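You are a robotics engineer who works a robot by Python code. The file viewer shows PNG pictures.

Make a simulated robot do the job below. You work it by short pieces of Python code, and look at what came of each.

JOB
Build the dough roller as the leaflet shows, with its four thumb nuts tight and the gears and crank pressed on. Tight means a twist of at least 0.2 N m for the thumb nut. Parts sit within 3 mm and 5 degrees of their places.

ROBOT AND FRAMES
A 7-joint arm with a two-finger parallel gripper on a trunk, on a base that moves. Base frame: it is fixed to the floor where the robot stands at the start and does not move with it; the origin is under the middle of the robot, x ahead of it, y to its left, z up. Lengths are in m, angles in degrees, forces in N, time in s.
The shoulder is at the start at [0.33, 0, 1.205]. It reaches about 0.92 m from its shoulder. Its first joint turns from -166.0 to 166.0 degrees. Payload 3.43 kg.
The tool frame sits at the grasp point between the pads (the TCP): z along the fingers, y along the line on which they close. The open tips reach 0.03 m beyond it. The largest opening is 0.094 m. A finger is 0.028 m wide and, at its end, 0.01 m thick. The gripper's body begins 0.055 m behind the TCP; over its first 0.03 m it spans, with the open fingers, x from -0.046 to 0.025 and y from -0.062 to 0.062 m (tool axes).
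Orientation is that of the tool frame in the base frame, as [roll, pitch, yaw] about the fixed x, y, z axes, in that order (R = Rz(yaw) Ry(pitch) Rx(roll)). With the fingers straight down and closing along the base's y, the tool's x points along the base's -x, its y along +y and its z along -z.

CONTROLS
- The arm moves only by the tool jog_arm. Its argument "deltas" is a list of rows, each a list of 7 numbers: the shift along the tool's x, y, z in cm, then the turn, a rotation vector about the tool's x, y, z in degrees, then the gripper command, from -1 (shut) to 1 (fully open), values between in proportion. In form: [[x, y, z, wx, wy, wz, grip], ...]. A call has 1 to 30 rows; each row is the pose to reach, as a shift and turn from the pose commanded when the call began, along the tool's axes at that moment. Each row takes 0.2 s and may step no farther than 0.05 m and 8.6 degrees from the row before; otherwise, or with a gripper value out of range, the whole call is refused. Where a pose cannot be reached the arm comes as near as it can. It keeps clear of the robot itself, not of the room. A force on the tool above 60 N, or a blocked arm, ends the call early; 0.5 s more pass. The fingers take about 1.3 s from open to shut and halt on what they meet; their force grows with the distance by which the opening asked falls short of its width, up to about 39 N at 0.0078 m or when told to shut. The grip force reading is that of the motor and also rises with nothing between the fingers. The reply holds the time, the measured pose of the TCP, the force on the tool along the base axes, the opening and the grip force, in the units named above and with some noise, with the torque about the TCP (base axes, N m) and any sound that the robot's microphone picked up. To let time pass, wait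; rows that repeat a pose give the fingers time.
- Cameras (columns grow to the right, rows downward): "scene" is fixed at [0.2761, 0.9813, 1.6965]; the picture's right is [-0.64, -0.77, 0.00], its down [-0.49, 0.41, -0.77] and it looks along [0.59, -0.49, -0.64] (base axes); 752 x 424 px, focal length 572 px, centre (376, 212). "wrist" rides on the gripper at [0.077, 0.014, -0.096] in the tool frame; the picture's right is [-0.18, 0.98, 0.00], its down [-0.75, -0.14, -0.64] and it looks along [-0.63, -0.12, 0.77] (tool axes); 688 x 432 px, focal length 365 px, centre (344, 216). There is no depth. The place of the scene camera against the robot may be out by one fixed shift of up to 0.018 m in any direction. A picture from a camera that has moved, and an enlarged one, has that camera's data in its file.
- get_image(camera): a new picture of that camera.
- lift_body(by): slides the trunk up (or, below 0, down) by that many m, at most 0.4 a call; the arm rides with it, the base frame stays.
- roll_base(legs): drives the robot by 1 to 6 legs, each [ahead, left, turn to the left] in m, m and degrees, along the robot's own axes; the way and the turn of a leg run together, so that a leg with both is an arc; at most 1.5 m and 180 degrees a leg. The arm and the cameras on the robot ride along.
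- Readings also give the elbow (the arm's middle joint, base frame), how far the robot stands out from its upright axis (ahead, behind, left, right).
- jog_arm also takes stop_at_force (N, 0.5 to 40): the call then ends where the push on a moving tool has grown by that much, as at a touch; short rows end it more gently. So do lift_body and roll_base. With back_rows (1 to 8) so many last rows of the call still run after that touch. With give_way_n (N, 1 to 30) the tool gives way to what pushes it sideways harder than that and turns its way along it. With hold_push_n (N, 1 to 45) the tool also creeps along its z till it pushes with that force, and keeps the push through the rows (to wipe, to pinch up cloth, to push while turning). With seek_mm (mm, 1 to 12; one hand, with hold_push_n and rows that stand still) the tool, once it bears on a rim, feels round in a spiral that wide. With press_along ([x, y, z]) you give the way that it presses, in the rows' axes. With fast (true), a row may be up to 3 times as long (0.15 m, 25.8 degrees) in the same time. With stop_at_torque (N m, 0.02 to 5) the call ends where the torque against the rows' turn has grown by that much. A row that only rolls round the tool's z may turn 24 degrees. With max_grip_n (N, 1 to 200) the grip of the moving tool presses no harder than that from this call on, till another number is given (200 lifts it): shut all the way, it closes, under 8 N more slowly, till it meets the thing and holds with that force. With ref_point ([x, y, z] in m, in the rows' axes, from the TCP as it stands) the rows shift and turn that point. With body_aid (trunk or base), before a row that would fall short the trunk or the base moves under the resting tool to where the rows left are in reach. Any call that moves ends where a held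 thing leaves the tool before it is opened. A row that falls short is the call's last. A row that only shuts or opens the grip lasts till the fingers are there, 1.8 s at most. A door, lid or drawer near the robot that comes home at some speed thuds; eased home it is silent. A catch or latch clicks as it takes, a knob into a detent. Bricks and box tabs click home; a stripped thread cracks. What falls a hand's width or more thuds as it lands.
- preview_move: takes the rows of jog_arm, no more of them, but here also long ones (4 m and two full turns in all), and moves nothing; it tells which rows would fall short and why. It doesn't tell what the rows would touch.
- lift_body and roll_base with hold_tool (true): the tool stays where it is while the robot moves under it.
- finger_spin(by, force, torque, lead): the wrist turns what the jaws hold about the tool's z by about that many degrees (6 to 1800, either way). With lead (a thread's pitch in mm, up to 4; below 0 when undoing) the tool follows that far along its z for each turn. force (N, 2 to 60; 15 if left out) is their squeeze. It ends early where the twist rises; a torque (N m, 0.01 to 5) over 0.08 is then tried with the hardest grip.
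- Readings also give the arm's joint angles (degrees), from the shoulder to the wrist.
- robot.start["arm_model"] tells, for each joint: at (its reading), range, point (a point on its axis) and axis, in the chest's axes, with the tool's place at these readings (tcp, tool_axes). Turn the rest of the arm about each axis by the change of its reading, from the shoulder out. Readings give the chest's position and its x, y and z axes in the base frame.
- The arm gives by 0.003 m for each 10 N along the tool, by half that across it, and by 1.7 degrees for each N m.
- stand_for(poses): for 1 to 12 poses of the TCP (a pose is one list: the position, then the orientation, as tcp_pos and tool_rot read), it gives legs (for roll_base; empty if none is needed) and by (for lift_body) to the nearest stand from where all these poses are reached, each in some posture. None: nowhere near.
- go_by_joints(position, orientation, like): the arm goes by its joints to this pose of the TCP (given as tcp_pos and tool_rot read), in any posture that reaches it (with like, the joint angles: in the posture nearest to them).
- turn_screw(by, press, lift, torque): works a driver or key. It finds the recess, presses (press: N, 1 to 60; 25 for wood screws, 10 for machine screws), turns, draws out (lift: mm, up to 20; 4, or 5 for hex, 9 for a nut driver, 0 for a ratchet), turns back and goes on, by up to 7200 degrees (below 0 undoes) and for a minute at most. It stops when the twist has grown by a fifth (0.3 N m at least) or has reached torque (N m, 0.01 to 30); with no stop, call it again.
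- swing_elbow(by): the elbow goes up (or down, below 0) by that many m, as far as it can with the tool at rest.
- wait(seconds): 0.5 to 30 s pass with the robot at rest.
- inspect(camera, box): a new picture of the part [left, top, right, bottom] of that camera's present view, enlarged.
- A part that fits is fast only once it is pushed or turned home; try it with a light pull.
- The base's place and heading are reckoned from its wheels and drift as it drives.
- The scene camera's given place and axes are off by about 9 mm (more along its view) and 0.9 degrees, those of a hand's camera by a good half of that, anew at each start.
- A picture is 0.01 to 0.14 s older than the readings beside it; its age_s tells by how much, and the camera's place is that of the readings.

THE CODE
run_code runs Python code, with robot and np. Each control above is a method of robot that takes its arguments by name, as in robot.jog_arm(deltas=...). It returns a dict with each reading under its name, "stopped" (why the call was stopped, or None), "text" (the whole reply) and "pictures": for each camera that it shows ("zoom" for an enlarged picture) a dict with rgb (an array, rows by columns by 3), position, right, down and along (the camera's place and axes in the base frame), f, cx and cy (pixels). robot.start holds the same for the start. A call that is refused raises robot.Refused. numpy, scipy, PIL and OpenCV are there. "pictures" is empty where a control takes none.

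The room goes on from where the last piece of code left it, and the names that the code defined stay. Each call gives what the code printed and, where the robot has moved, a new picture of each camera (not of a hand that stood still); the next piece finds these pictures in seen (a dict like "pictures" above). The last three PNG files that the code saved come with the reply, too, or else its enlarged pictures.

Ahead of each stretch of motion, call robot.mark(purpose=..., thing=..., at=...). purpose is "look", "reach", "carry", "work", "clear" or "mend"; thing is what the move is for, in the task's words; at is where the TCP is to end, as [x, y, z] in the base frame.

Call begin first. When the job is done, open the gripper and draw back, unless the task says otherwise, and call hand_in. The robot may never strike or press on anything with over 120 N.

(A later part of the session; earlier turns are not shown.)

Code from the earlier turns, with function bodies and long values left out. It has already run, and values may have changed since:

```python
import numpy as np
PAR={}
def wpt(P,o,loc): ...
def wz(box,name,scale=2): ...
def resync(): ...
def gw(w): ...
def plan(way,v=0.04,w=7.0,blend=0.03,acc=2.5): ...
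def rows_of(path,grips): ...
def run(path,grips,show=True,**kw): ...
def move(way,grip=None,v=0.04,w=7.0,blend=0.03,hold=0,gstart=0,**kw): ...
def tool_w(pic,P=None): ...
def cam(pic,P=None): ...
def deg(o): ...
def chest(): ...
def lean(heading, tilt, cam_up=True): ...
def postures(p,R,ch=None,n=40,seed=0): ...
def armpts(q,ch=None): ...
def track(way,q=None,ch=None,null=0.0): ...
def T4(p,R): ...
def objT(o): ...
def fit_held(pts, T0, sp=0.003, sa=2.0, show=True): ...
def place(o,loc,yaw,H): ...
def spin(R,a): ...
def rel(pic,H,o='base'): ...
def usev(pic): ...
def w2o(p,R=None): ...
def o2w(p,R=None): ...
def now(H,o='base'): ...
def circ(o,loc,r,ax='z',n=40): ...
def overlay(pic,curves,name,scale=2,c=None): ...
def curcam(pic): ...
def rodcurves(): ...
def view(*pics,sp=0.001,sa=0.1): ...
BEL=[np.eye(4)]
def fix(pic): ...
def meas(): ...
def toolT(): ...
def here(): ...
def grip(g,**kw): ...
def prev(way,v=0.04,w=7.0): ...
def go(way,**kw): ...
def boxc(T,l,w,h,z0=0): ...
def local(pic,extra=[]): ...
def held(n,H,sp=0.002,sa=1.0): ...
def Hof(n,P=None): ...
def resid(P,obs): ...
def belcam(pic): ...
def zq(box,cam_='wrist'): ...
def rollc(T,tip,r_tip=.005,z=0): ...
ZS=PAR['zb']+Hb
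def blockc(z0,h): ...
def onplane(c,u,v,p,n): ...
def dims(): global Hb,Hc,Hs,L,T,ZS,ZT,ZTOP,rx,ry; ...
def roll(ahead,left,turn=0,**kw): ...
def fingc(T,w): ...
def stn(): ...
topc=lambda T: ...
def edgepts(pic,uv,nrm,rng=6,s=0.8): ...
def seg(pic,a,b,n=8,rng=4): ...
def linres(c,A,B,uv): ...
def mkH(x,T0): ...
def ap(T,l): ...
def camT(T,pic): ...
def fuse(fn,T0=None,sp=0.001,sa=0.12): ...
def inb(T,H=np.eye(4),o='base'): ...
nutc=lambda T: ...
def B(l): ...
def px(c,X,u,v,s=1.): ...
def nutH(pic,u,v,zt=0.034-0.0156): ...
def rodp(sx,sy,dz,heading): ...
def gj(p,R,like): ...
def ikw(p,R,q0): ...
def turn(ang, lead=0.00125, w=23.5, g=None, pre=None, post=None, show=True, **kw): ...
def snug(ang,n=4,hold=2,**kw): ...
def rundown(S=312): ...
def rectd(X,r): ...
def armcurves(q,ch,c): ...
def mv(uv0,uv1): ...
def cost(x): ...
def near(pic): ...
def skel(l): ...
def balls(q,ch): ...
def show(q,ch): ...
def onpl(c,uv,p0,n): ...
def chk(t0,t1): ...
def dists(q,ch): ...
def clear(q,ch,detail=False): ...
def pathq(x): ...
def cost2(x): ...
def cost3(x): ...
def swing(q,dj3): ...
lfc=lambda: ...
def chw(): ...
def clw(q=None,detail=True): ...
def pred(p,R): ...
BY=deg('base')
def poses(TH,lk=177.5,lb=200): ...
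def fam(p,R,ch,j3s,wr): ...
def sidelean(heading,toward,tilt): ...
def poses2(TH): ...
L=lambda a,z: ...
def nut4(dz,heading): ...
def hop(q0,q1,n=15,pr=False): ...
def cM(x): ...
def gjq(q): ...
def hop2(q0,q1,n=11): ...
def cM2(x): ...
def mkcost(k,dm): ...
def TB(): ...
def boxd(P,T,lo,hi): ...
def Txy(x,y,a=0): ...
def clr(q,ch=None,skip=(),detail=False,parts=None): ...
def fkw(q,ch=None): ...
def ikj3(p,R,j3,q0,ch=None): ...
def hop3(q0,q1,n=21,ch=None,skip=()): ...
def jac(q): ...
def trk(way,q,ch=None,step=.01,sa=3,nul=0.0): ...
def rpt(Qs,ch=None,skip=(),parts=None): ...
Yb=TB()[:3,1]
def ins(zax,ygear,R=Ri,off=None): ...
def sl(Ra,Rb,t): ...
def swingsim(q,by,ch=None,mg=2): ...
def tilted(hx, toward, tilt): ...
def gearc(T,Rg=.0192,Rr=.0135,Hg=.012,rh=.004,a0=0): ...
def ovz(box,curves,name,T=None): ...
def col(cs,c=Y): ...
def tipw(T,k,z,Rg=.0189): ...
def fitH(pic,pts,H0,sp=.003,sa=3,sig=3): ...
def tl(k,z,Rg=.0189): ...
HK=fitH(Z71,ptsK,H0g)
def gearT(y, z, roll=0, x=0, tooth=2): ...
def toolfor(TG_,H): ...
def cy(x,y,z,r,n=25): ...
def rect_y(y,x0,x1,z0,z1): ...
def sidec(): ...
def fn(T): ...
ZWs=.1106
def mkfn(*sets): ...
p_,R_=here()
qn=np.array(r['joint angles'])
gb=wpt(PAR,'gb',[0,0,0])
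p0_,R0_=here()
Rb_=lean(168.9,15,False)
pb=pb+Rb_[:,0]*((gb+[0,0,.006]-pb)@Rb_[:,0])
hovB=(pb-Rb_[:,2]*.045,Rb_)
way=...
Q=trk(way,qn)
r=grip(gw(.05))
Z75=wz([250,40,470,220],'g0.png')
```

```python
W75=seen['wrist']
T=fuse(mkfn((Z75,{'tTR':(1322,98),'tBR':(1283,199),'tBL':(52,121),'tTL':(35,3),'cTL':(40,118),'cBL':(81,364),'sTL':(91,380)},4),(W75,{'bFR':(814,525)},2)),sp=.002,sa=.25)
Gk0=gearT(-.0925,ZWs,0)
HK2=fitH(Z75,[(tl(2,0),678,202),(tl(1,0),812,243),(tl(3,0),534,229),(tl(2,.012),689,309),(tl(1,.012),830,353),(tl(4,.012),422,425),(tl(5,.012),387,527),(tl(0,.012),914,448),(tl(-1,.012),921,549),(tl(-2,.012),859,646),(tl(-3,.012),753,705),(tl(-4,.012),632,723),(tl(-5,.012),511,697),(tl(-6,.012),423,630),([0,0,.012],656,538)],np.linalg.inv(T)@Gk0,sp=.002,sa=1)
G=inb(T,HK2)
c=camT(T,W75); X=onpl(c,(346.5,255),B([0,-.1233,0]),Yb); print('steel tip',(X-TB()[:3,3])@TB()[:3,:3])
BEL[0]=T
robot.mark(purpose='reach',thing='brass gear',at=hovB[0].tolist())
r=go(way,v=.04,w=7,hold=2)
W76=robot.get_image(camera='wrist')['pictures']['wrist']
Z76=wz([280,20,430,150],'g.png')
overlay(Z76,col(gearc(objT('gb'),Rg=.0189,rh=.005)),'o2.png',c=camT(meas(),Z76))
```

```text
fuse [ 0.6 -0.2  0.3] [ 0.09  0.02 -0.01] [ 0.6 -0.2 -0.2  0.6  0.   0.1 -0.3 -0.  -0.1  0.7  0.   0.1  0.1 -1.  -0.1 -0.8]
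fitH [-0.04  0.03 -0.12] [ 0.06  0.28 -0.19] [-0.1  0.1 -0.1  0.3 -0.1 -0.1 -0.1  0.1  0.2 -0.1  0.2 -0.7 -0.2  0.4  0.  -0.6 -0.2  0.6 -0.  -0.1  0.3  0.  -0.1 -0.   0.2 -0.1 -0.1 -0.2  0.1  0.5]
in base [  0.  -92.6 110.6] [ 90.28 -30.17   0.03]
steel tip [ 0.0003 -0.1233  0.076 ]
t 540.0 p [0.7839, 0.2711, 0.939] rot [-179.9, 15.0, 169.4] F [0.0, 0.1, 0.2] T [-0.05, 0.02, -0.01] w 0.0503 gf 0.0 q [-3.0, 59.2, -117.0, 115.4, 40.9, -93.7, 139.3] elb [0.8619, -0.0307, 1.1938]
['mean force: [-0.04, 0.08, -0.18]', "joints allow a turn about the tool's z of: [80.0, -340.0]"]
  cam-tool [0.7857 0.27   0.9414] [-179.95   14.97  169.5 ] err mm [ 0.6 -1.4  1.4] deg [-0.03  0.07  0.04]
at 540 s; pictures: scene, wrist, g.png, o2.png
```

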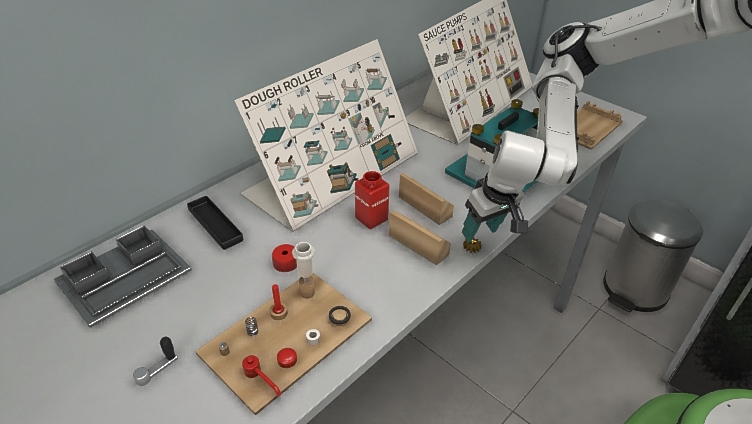

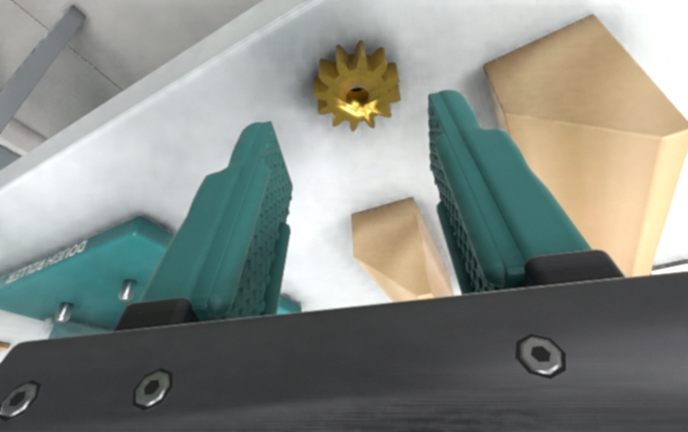

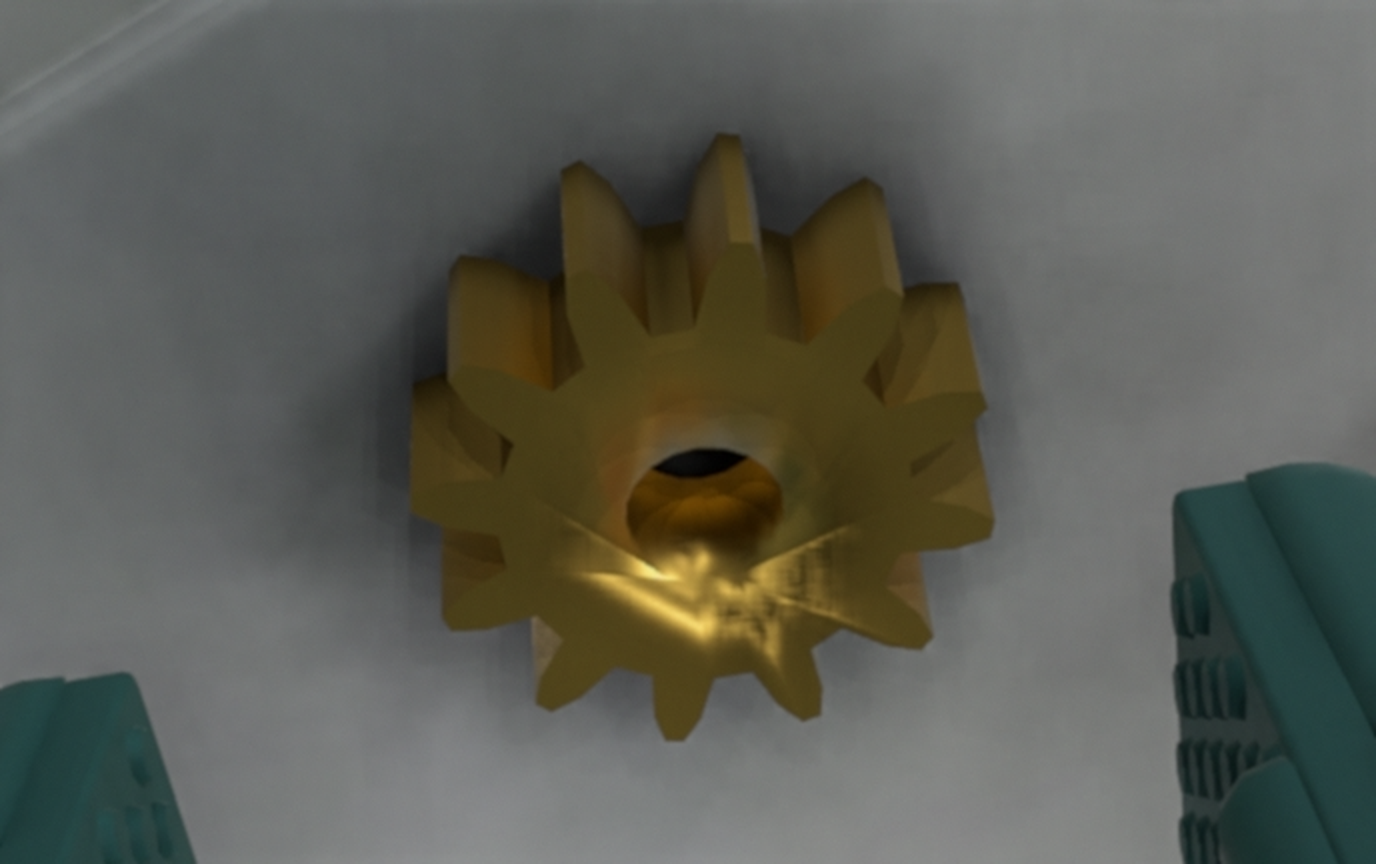

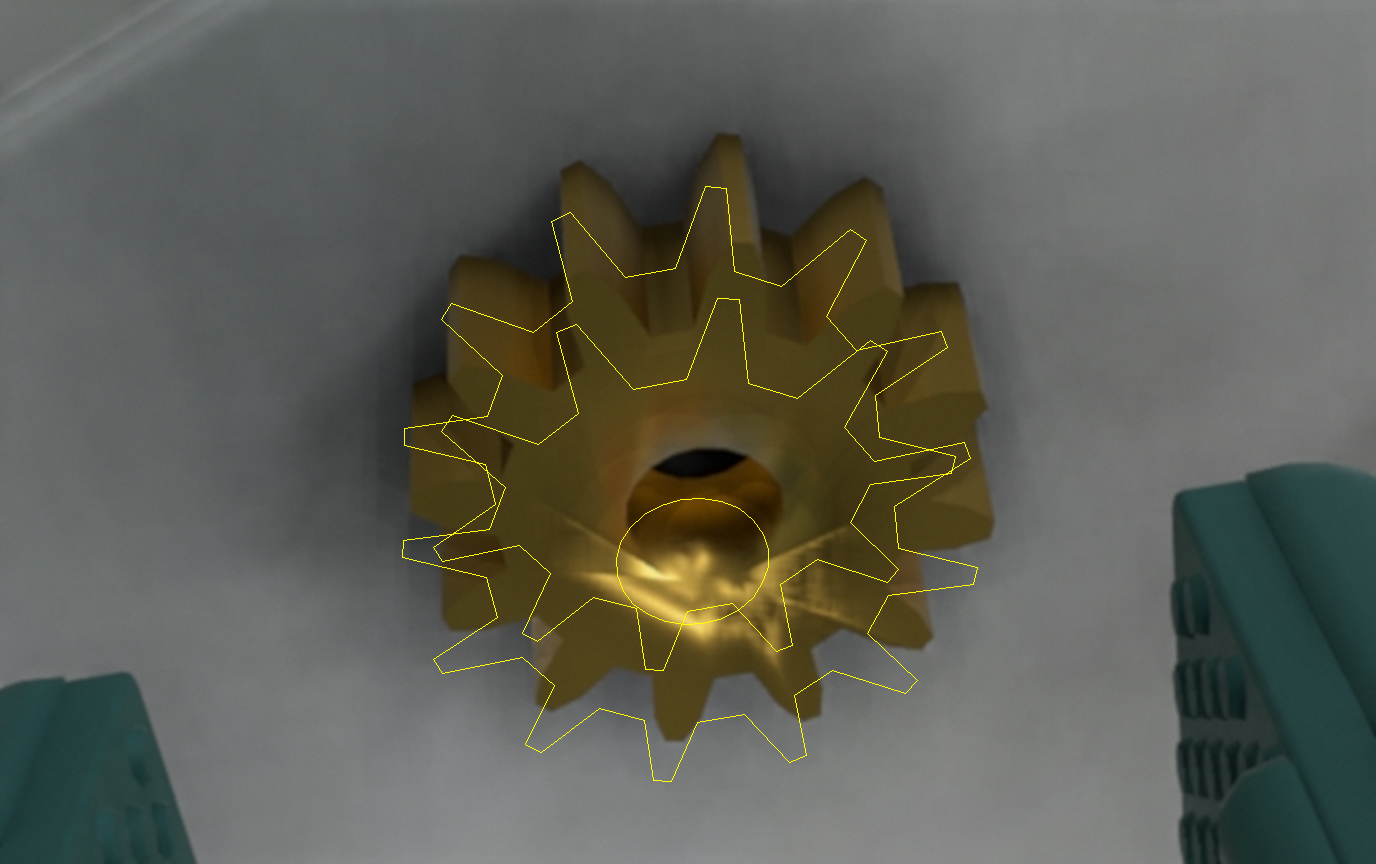

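```python
Tgb=Txy(gb[0],gb[1],93.9)
ptsB=[(tl(2,0),728,135),(tl(1,0),874,183),(tl(3,0),571,165),(tl(4,0),456,262),(tl(2,.012),742,244),(tl(1,.012),895,294),(tl(4,.012),455,375),(tl(5,.012),412,505),(tl(0,.012),984,401),(tl(-1,.012),993,528),(tl(-2,.012),927,643),(tl(-3,.012),813,718),(tl(-4,.012),675,740),(tl(-5,.012),544,707),(tl(-6,.012),447,624)]
def rampc(T):
    RL,RW,RH,Rh,Rf=[PAR[k] for k in ('RL','RW','RH','Rh','Rf')]
    prof=[(0,0),(0,RH),(-Rf,RH),(-RW,Rh),(-RW,0),(0,0)]
    cs=[np.array([ap(T,[x,s*RL/2,z]) for x,z in prof]) for s in (-1,1)]
    cs+=[np.array([ap(T,[x,s*RL/2,z]) for s in (-1,1)]) for x,z in prof[:-1]]
    return cs
def fn(T):
    c=camT(T,Z76); return [px(c,ap(Tgb,l),u,v,3) for l,u,v in ptsB]
T=fuse(fn,sp=.003,sa=.25)
overlay(W76,col(rampc(objT('ramp1'))+rampc(objT('ramp2')))+rodcurves()+sidec()[-1:],'o.png',c=camT(T,W76))
overlay(Z76,col(gearc(Tgb,Rg=.0189,rh=.005)),'o2.png',c=camT(T,Z76))
```

```text
fuse [ 2.3 -1.7  1. ] [ 0.   -0.05 -0.07] [ 0.1 -0.1 -0.1 -0.   0.1 -0.   0.   0.1  0.1  0.1 -0.1 -0.2  0.3 -0.2  0.1 -0.3 -0.  -0.  -0.2  0.4 -0.1  0.2 -0.3  0.1 -0.1  0.2 -0.   0.2  0.1 -0. ]
at 540 s; pictures: o.png, o2.png
```

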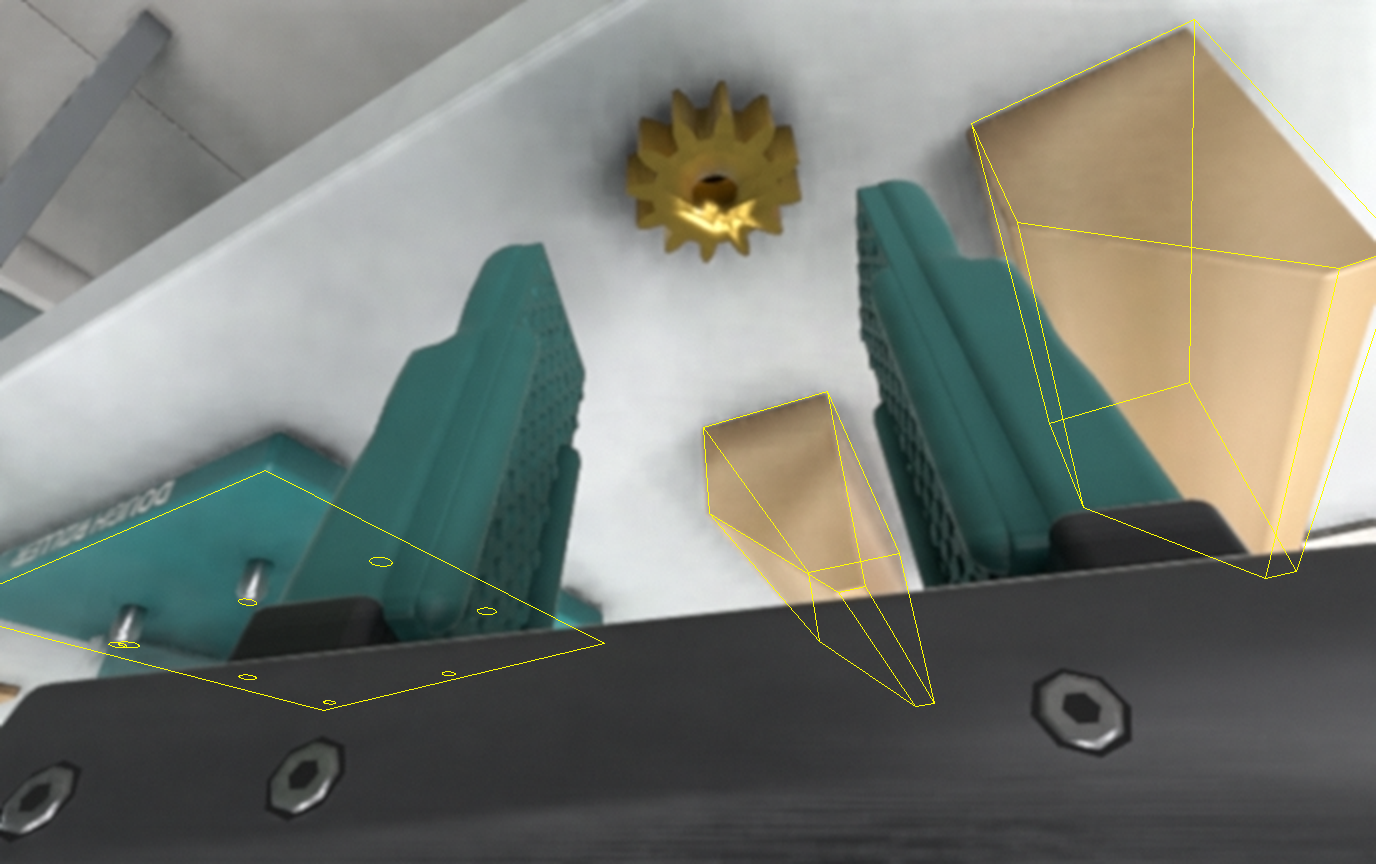

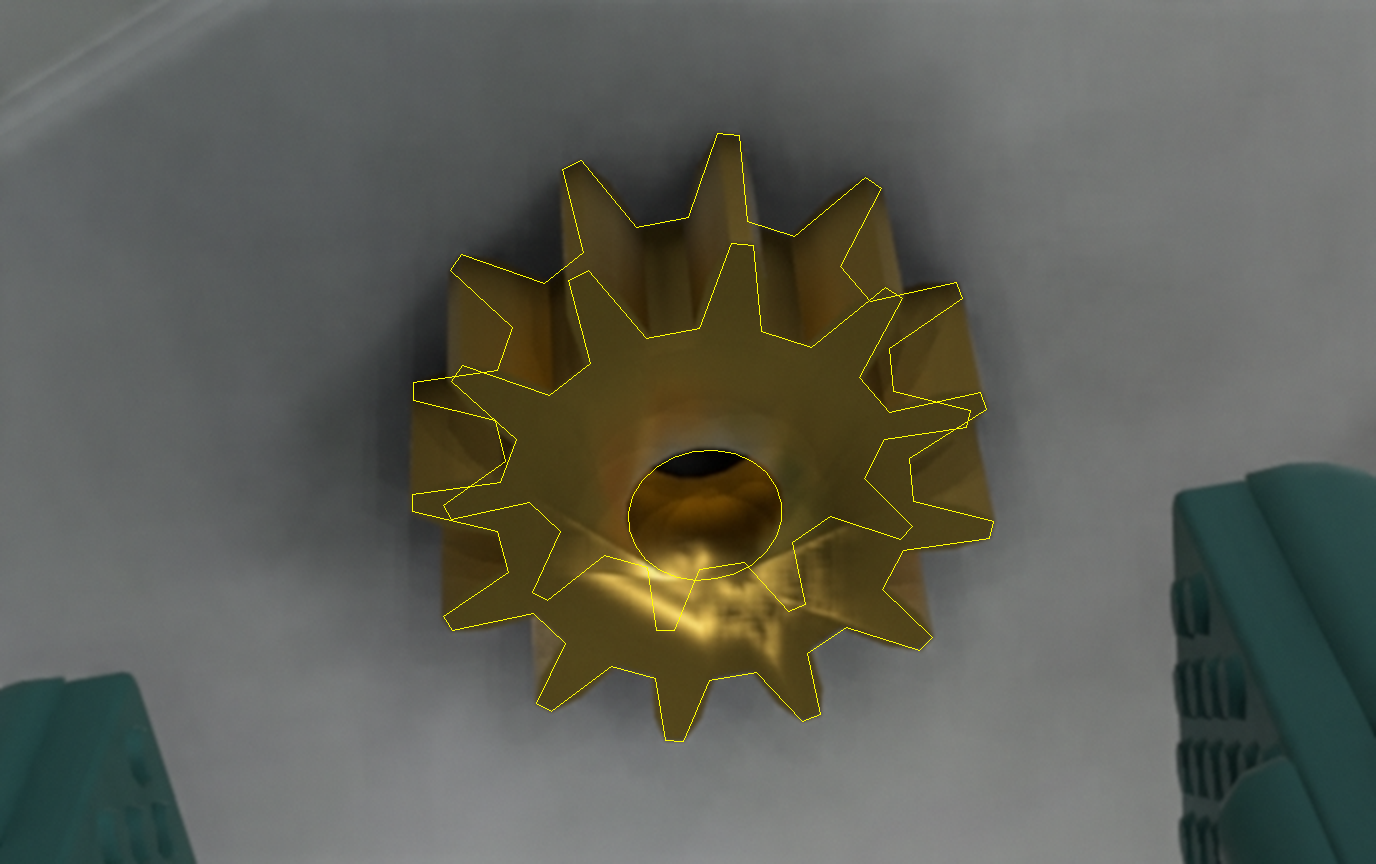

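```python
BEL[0]=T
robot.mark(purpose='reach',thing='brass gear',at=pb.tolist())
r=go([(pb+[0,0,.0003],Rb_)],v=.015,w=3,hold=1,stop_at_force=8)
if not r['stopped']:
    r=grip(-1,max_grip_n=200)
Z77=wz([270,60,440,200],'g.png')
```

```text
t 542.3 p [0.7925, 0.2715, 0.8952] rot [-180.0, 14.9, 169.4] F [0.1, 0.2, 0.1] T [0.04, -0.01, -0.03] w 0.0503 gf 0.1 q [-3.3, 56.6, -119.9, 108.2, 37.7, -87.9, 137.2] elb [0.85, -0.0324, 1.1789]
["joints allow a turn about the tool's z of: [80.0, -340.0]"]
  cam-tool [0.7941 0.2728 0.8959] [-179.84   15.04  169.52] err mm [-2.6  3.5 -1. ] deg [-0.14  0.02  0.03]
t 543.3 p [0.793, 0.2716, 0.8953] rot [-180.0, 14.9, 169.5] F [-1.2, 0.5, 0.3] T [0.03, 0.01, 0.01] w 0.0362 gf 39.1 q [-3.6, 57.3, -120.2, 108.2, 38.2, -87.4, 137.6] elb [0.854, -0.0295, 1.1824]
['mean force: [-0.06, 0.53, -0.12]', "joints allow a turn about the tool's z of: [80.0, -340.0]"]
  cam-tool [0.7945 0.2729 0.896 ] [-179.83   15.02  169.54] err mm [-2.1  3.7 -0.8] deg [-0.15  0.04  0.05]
at 543 s; pictures: scene, wrist, g.png
```

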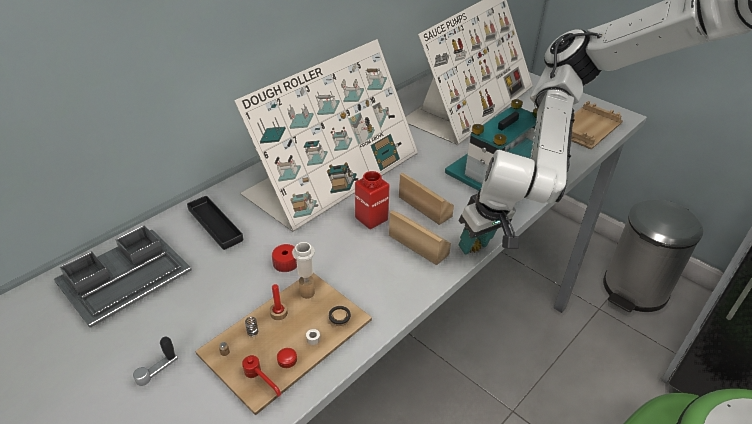

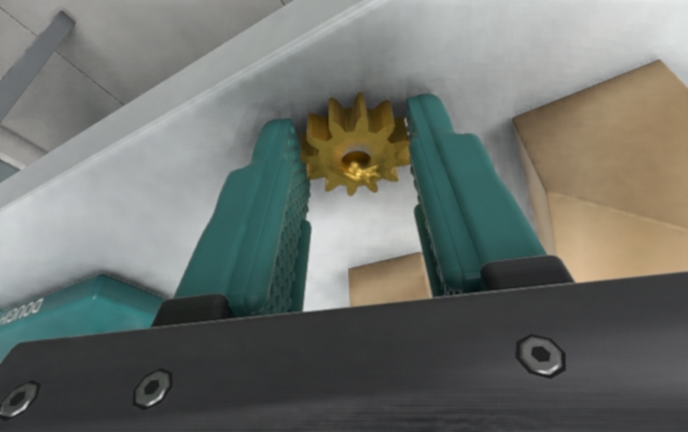

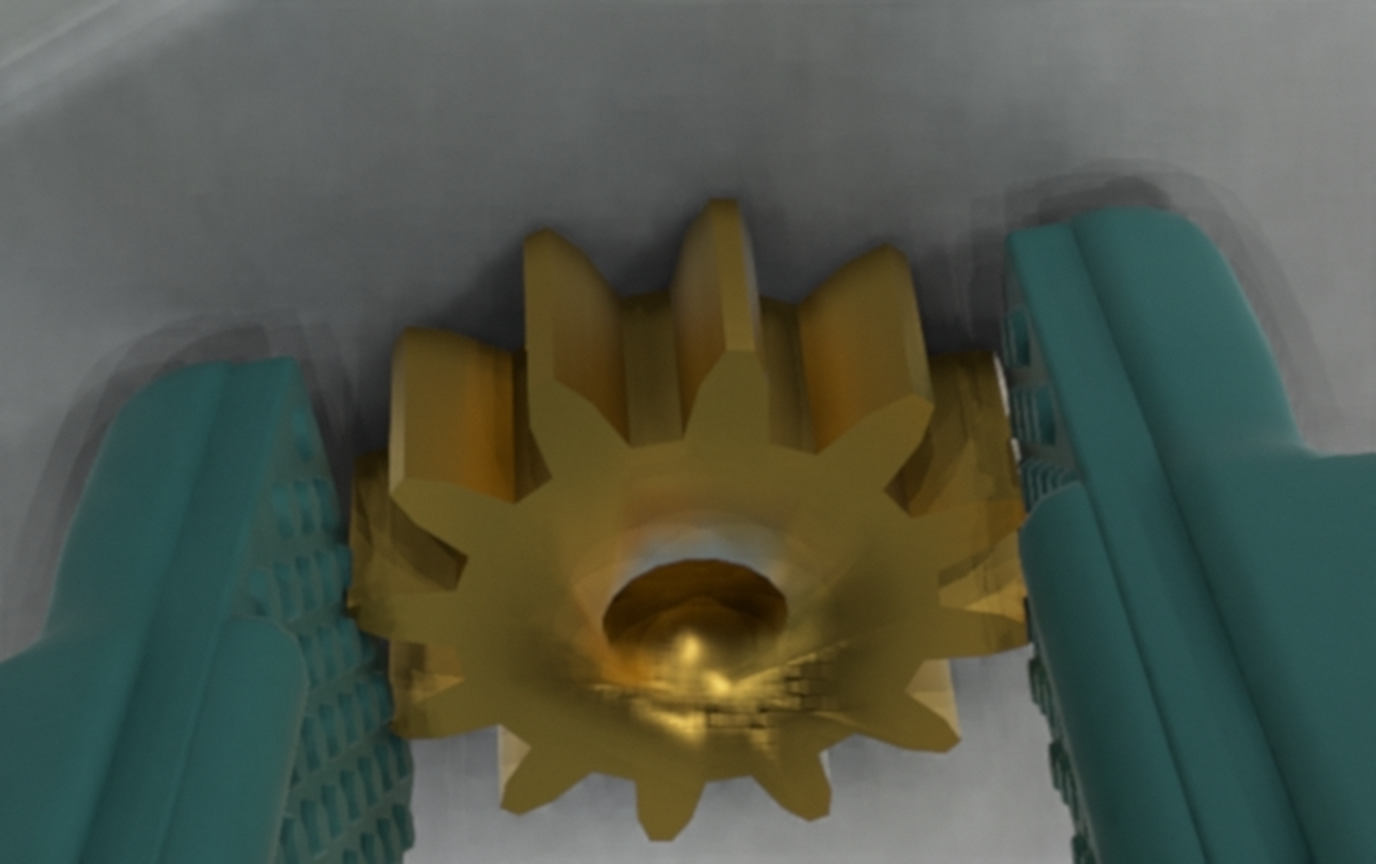

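```python
ptsB2=[(tl(2,0),723,200),(tl(1,0),898,250),(tl(3,0),536,233),(tl(4,0),401,333),(tl(2,.012),739,350),(tl(1,.012),924,402),(tl(3,.012),542,381),(tl(4,.012),398,487),(tl(-2,.012),954,745),(tl(-3,.012),819,817),(tl(-4,.012),661,840),(tl(-5,.012),510,810),([0,0,.012],696,619)]
HBr=fitH(Z77,ptsB2,np.linalg.inv(BEL[0])@Tgb); print(HBr)
qn=np.array(r['joint angles'])
ZSs=.0770
pI2,RI2=toolfor(gearT(-.0925,ZSs,-15),HBr)
print(pI2,np.round(RI2,3))
hovS=toolfor(gearT(-.140,ZSs+.002,-15),HBr)
p0_,R0_=here()
wayS=[(p0_-R0_[:,2]*.07+[.01,0,0],R0_),(B([-.045,.18,.21]),sl(R0_,RI2,.2)),(B([0,-.02,.25]),sl(R0_,RI2,.62)),(B([0,-.19,.215]),sl(R0_,RI2,.95)),(hovS[0]-Yb*.02+[0,0,.03],RI2),hovS]
Q=trk(wayS,qn); print(rpt(Q[6:])); print([clr(q,parts=('fing',)) for q in Q[::3]]); print([clr(q,parts=('rail','box','cam')) for q in Q[::3]])
print(rpt(trk([(pI2,RI2)],Q[-1])))
prev(wayS)
```

```text
fitH [-0.92  0.1  -0.6 ] [-0.14 -0.07 -0.04] [ 0.1 -0.4 -0.5 -0.4  0.2 -0.4  0.3 -0.1  0.2  0.2 -0.3 -0.4 -0.   0.5  0.2 -0.3 -0.3  0.2 -0.1  0.   0.1 -0.1  0.2 -0.  -0.   1. ]
[[ 0.2507  0.9332 -0.2576  0.0007]
 [ 0.9656 -0.26   -0.0023  0.0001]
 [-0.0691 -0.2482 -0.9662  0.0342]
 [ 0.      0.      0.      1.    ]]
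[ 0.9628 -0.1073  0.9467] [[-0.031  0.992 -0.121]
 [ 0.256  0.125  0.959]
 [ 0.966 -0.001 -0.258]]
end [69, 45, -83, 70, 120, -93, 80] el [ 0.68 -0.32  1.14] margin 14(J4@24/72) arm ('cradle', (0.041, 'j7'))@70 hand ('cradle', (0.023, 'box'))@70 lf 0.14
[0.003, 0.014, 0.017, 0.033, 0.057, 0.077, 0.085, 0.068, 0.058, 0.039, 0.03, 0.034, 0.04, 0.046, 0.052, 0.059, 0.055, 0.05, 0.047, 0.05, 0.063, 0.081, 0.069, 0.067, 0.068, 0.059]
[0.026, 0.05, 0.077, 0.097, 0.119, 0.105, 0.097, 0.095, 0.1, 0.096, 0.098, 0.1, 0.102, 0.102, 0.101, 0.1, 0.092, 0.092, 0.1, 0.115, 0.134, 0.147, 0.117, 0.086, 0.055, 0.03]
end [71, 42, -86, 78, 118, -88, 84] el [ 0.67 -0.31  1.13] margin 22(J6@0/6) arm ('cradle', (0.033, 'j7'))@2 hand ('cradle', (0.017, 'box'))@0 lf 0.13
[ 69.  46. -84.  70. 121. -92.  79.] {'sh': array([ 0.55, -0.08,  1.4 ]), 'el': array([ 0.69, -0.32,  1.14]), 'f0': array([ 0.79, -0.34,  1.1 ]), 'f6': array([ 1.01, -0.33,  1.06]), 'wr': array([ 1.  , -0.35,  1.  ]), 'tcp': array([ 0.97, -0.15,  0.95])}
every row is in reach
at 543 s; pictures: scene, wrist
```

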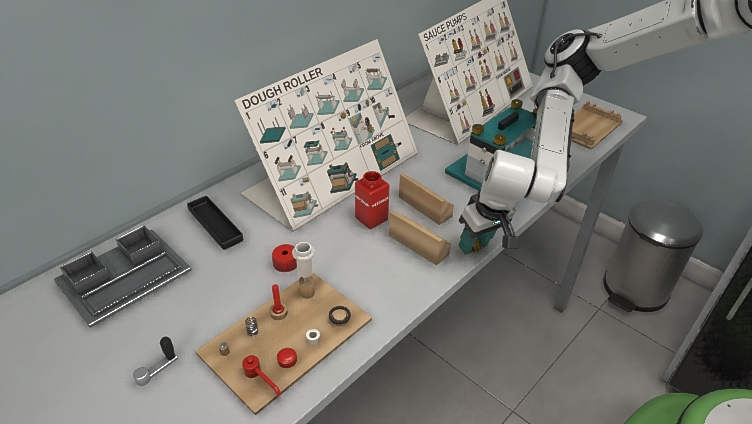

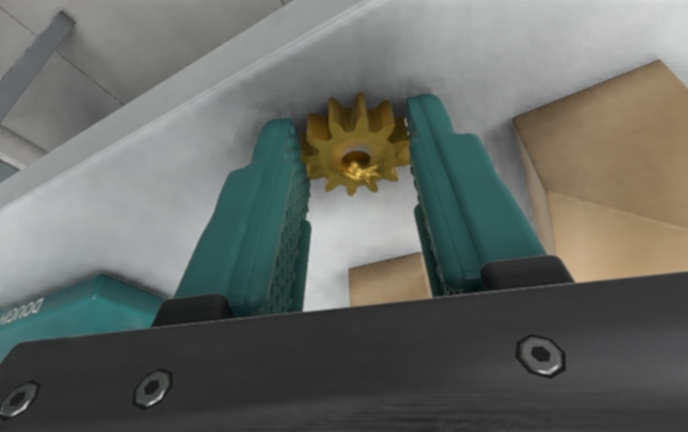

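```python
hovS=toolfor(gearT(-.139,ZSs+.005,-15),HBr)
wayS[-2:]=[(hovS[0]-Yb*.02+[0,0,.03],RI2),hovS]
robot.mark(purpose='carry',thing='brass gear',at=pI2.tolist())
r=go(wayS,v=.04,w=7,hold=2)
W78=robot.get_image(camera='wrist')['pictures']['wrist']
Z78=wz([220,0,500,176],'g.png')
Tm=meas()
overlay(W78,sidec()+col(gearc(gearT(-.0926,ZWs,0),Rg=.0189),(255,0,255)),'o.png',c=camT(Tm,W78))
```

```text
t 548.4 p [0.9661, -0.1456, 0.9499] rot [179.7, -74.9, 97.9] F [0.6, 0.4, -0.9] T [0.01, -0.01, 0.01] w 0.0362 gf 39.1 q [69.6, 44.8, -83.8, 72.1, 119.5, -92.3, 80.6] elb [0.6766, -0.3104, 1.14]
['mean force: [-0.25, -0.19, -1.06]', "joints allow a turn about the tool's z of: [110.0, -260.0]"]
  cam-tool [ 0.9669 -0.1468  0.9493] [179.71 -74.71  98.06] err mm [-3.8  2.5 -3.9] deg [-0.32 -0.16  0.07]
at 548 s; pictures: scene, wrist, g.png, o.png
```

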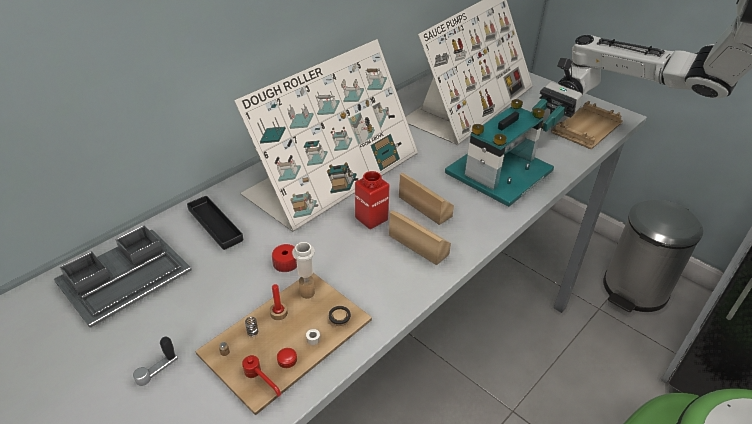

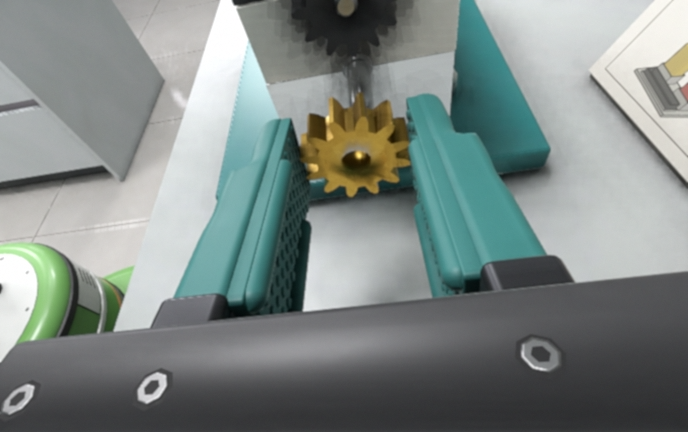

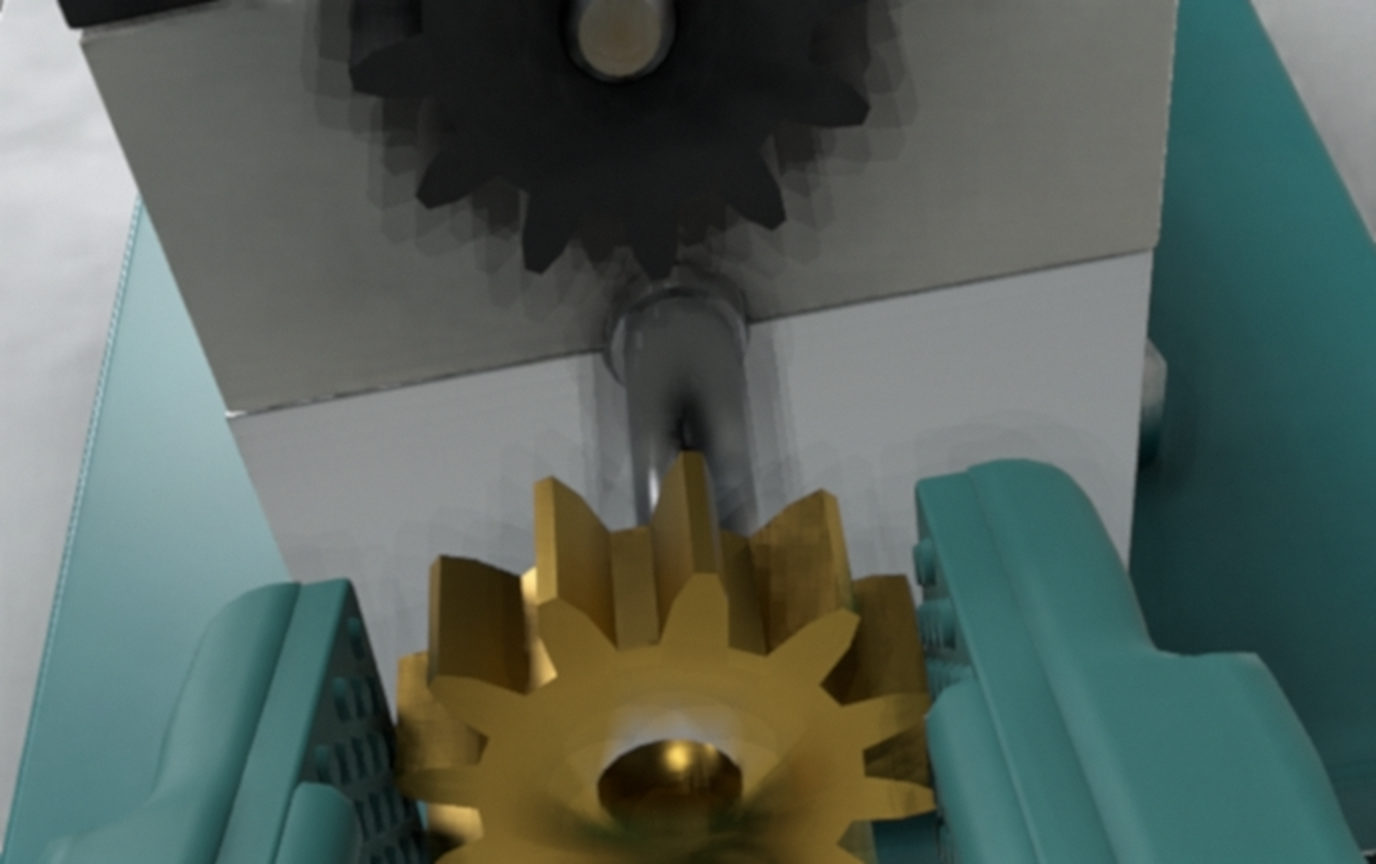

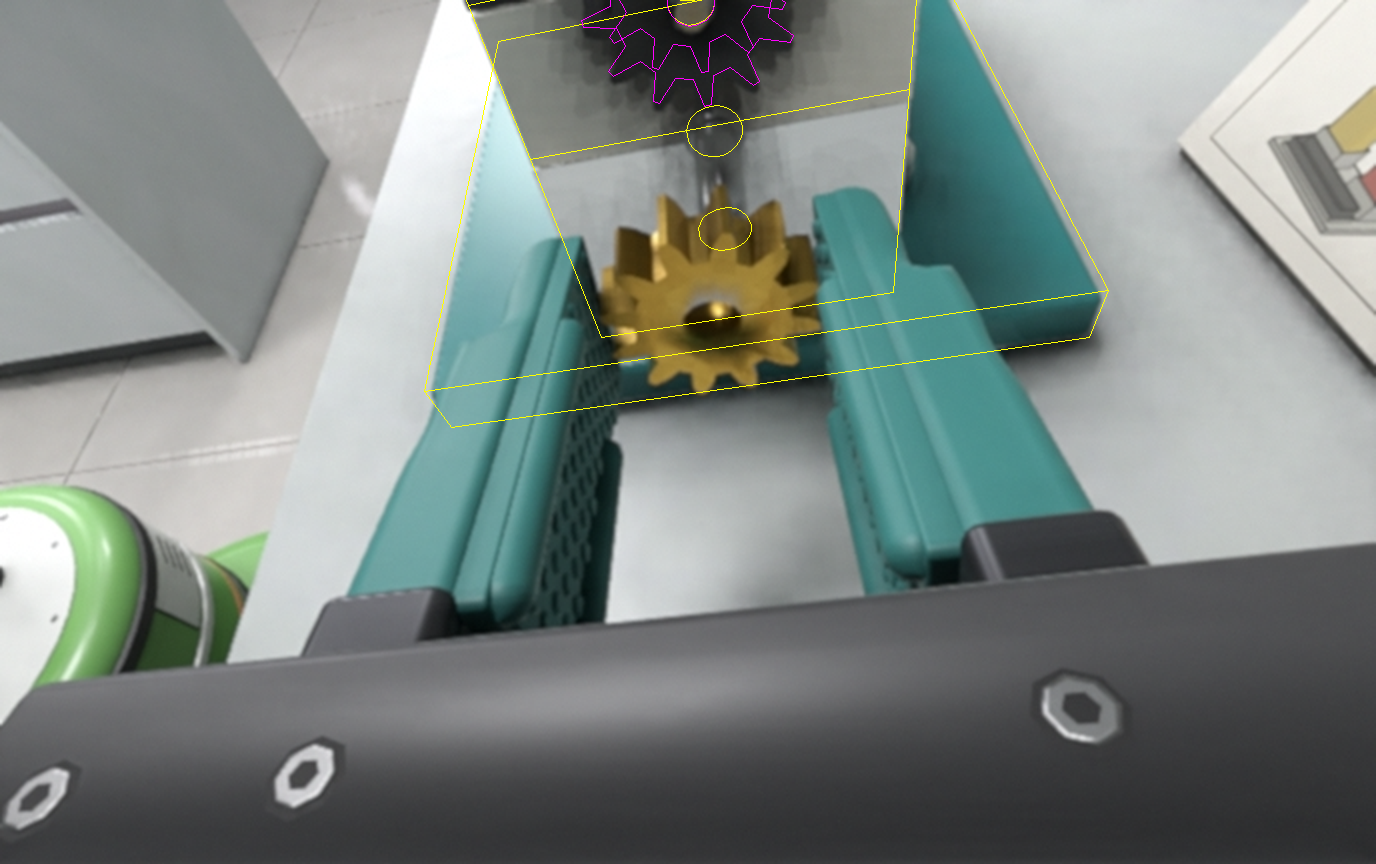

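```python
GK=gearT(-.0926,ZWs,-.17)
def loc_(X): return (np.array(X)-TB()[:3,3])@TB()[:3,:3]
kt=lambda k: tuple(loc_(ap(GK,tl(k,.012))))
d78={'cBL':(72,27),'sTL':(80,41),kt(8):(658,278),kt(7):(533,271),kt(6):(423,203),kt(5):(352,82),kt(9):(780,225),kt(10):(866,116),(0,-.1048,ZWs):(619,35),(-.0412,-.089,.0773):(229,413),(.0418,-.089,.0773):(1158,246)}
T=fuse(mkfn((Z78,d78,4),(W78,{(.094,-.0997,.0182):(1103,298),(.094,-.0997,0):(1090,334)},3)),sp=.003,sa=.3)
G=inb(T,HBr)
c=camT(T,Z78)
for uv,y in (((677,345),-.0913),((229,413),-.089),((1158,246),-.089)):
    print(loc_(onpl(c,(uv[0]/2,uv[1]/2),B([0,y,0]),Yb)))
ZS_=ZS
cs=[cy(0,-.0913,.077,.006),cy(0,-.0913,.077,.005),cy(0,-.110,.077,.005)]
overlay(Z78,sidec()[:3]+col(cs,(255,0,0))+col(gearc(GK,Rg=.0189),(255,0,255))+col(gearc(T@HBr,Rg=.0189,rh=.005),(0,255,255)),'o2.png',c=c)
```

```text
fuse [0.1 0.4 1.5] [-0.01 -0.01 -0.02] [-0.4  0.6  0.1 -0.4  0.2  0.2  0.1  0.1  0.   0.   0.2  0.  -0.2  0.2 -0.1  0.3  0.1 -0.6  0.2 -0.4 -0.5 -0.6  0.7 -0.5 -0.3  1.3]
in base [  -3.6 -135.1   79.8] [ 89.74 -15.13   0.03]
[ 0.     -0.0913  0.0772]
[-0.0414 -0.089   0.077 ]
[ 0.0422 -0.089   0.0768]
at 548 s; pictures: o2.png
```

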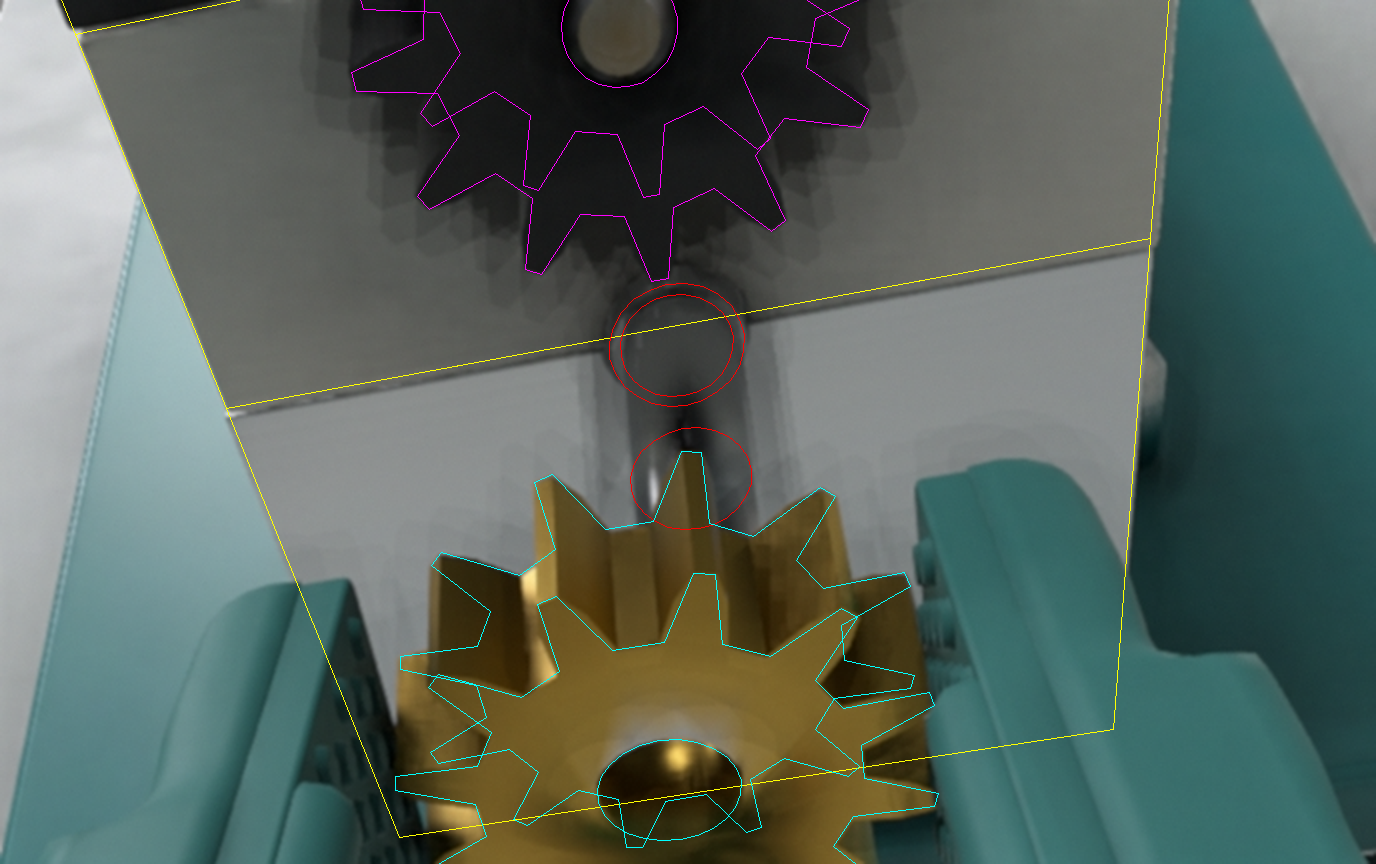

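```python
BEL[0]=T
r=go([toolfor(gearT(-.128,ZSs,-15),HBr)],v=.006,w=2,hold=2)
W79=robot.get_image(camera='wrist')['pictures']['wrist']
Z79=wz([220,0,500,176],'g.png')
overlay(Z79,sidec()[:3]+col(cs,(255,0,0))+col(gearc(GK,Rg=.0189),(255,0,255)),'o2.png',c=belcam(Z79))
```

```text
t 549.7 p [0.9701, -0.1378, 0.9482] rot [-178.9, -75.2, 96.6] F [1.0, 0.1, -0.7] T [-0.02, 0.01, -0.01] w 0.0362 gf 39.1 q [68.3, 44.5, -83.3, 71.4, 119.5, -91.9, 80.9] elb [0.6792, -0.3137, 1.1403]
['mean force: [0.44, 0.3, -0.9]', "joints allow a turn about the tool's z of: [110.0, -260.0]"]
  cam-tool [ 0.9714 -0.1397  0.9491] [-179.16  -75.11   97.  ] err mm [ 2.2 -1.3  0.9] deg [0.04 0.18 0.1 ]
at 550 s; pictures: scene, wrist, g.png, o2.png
```

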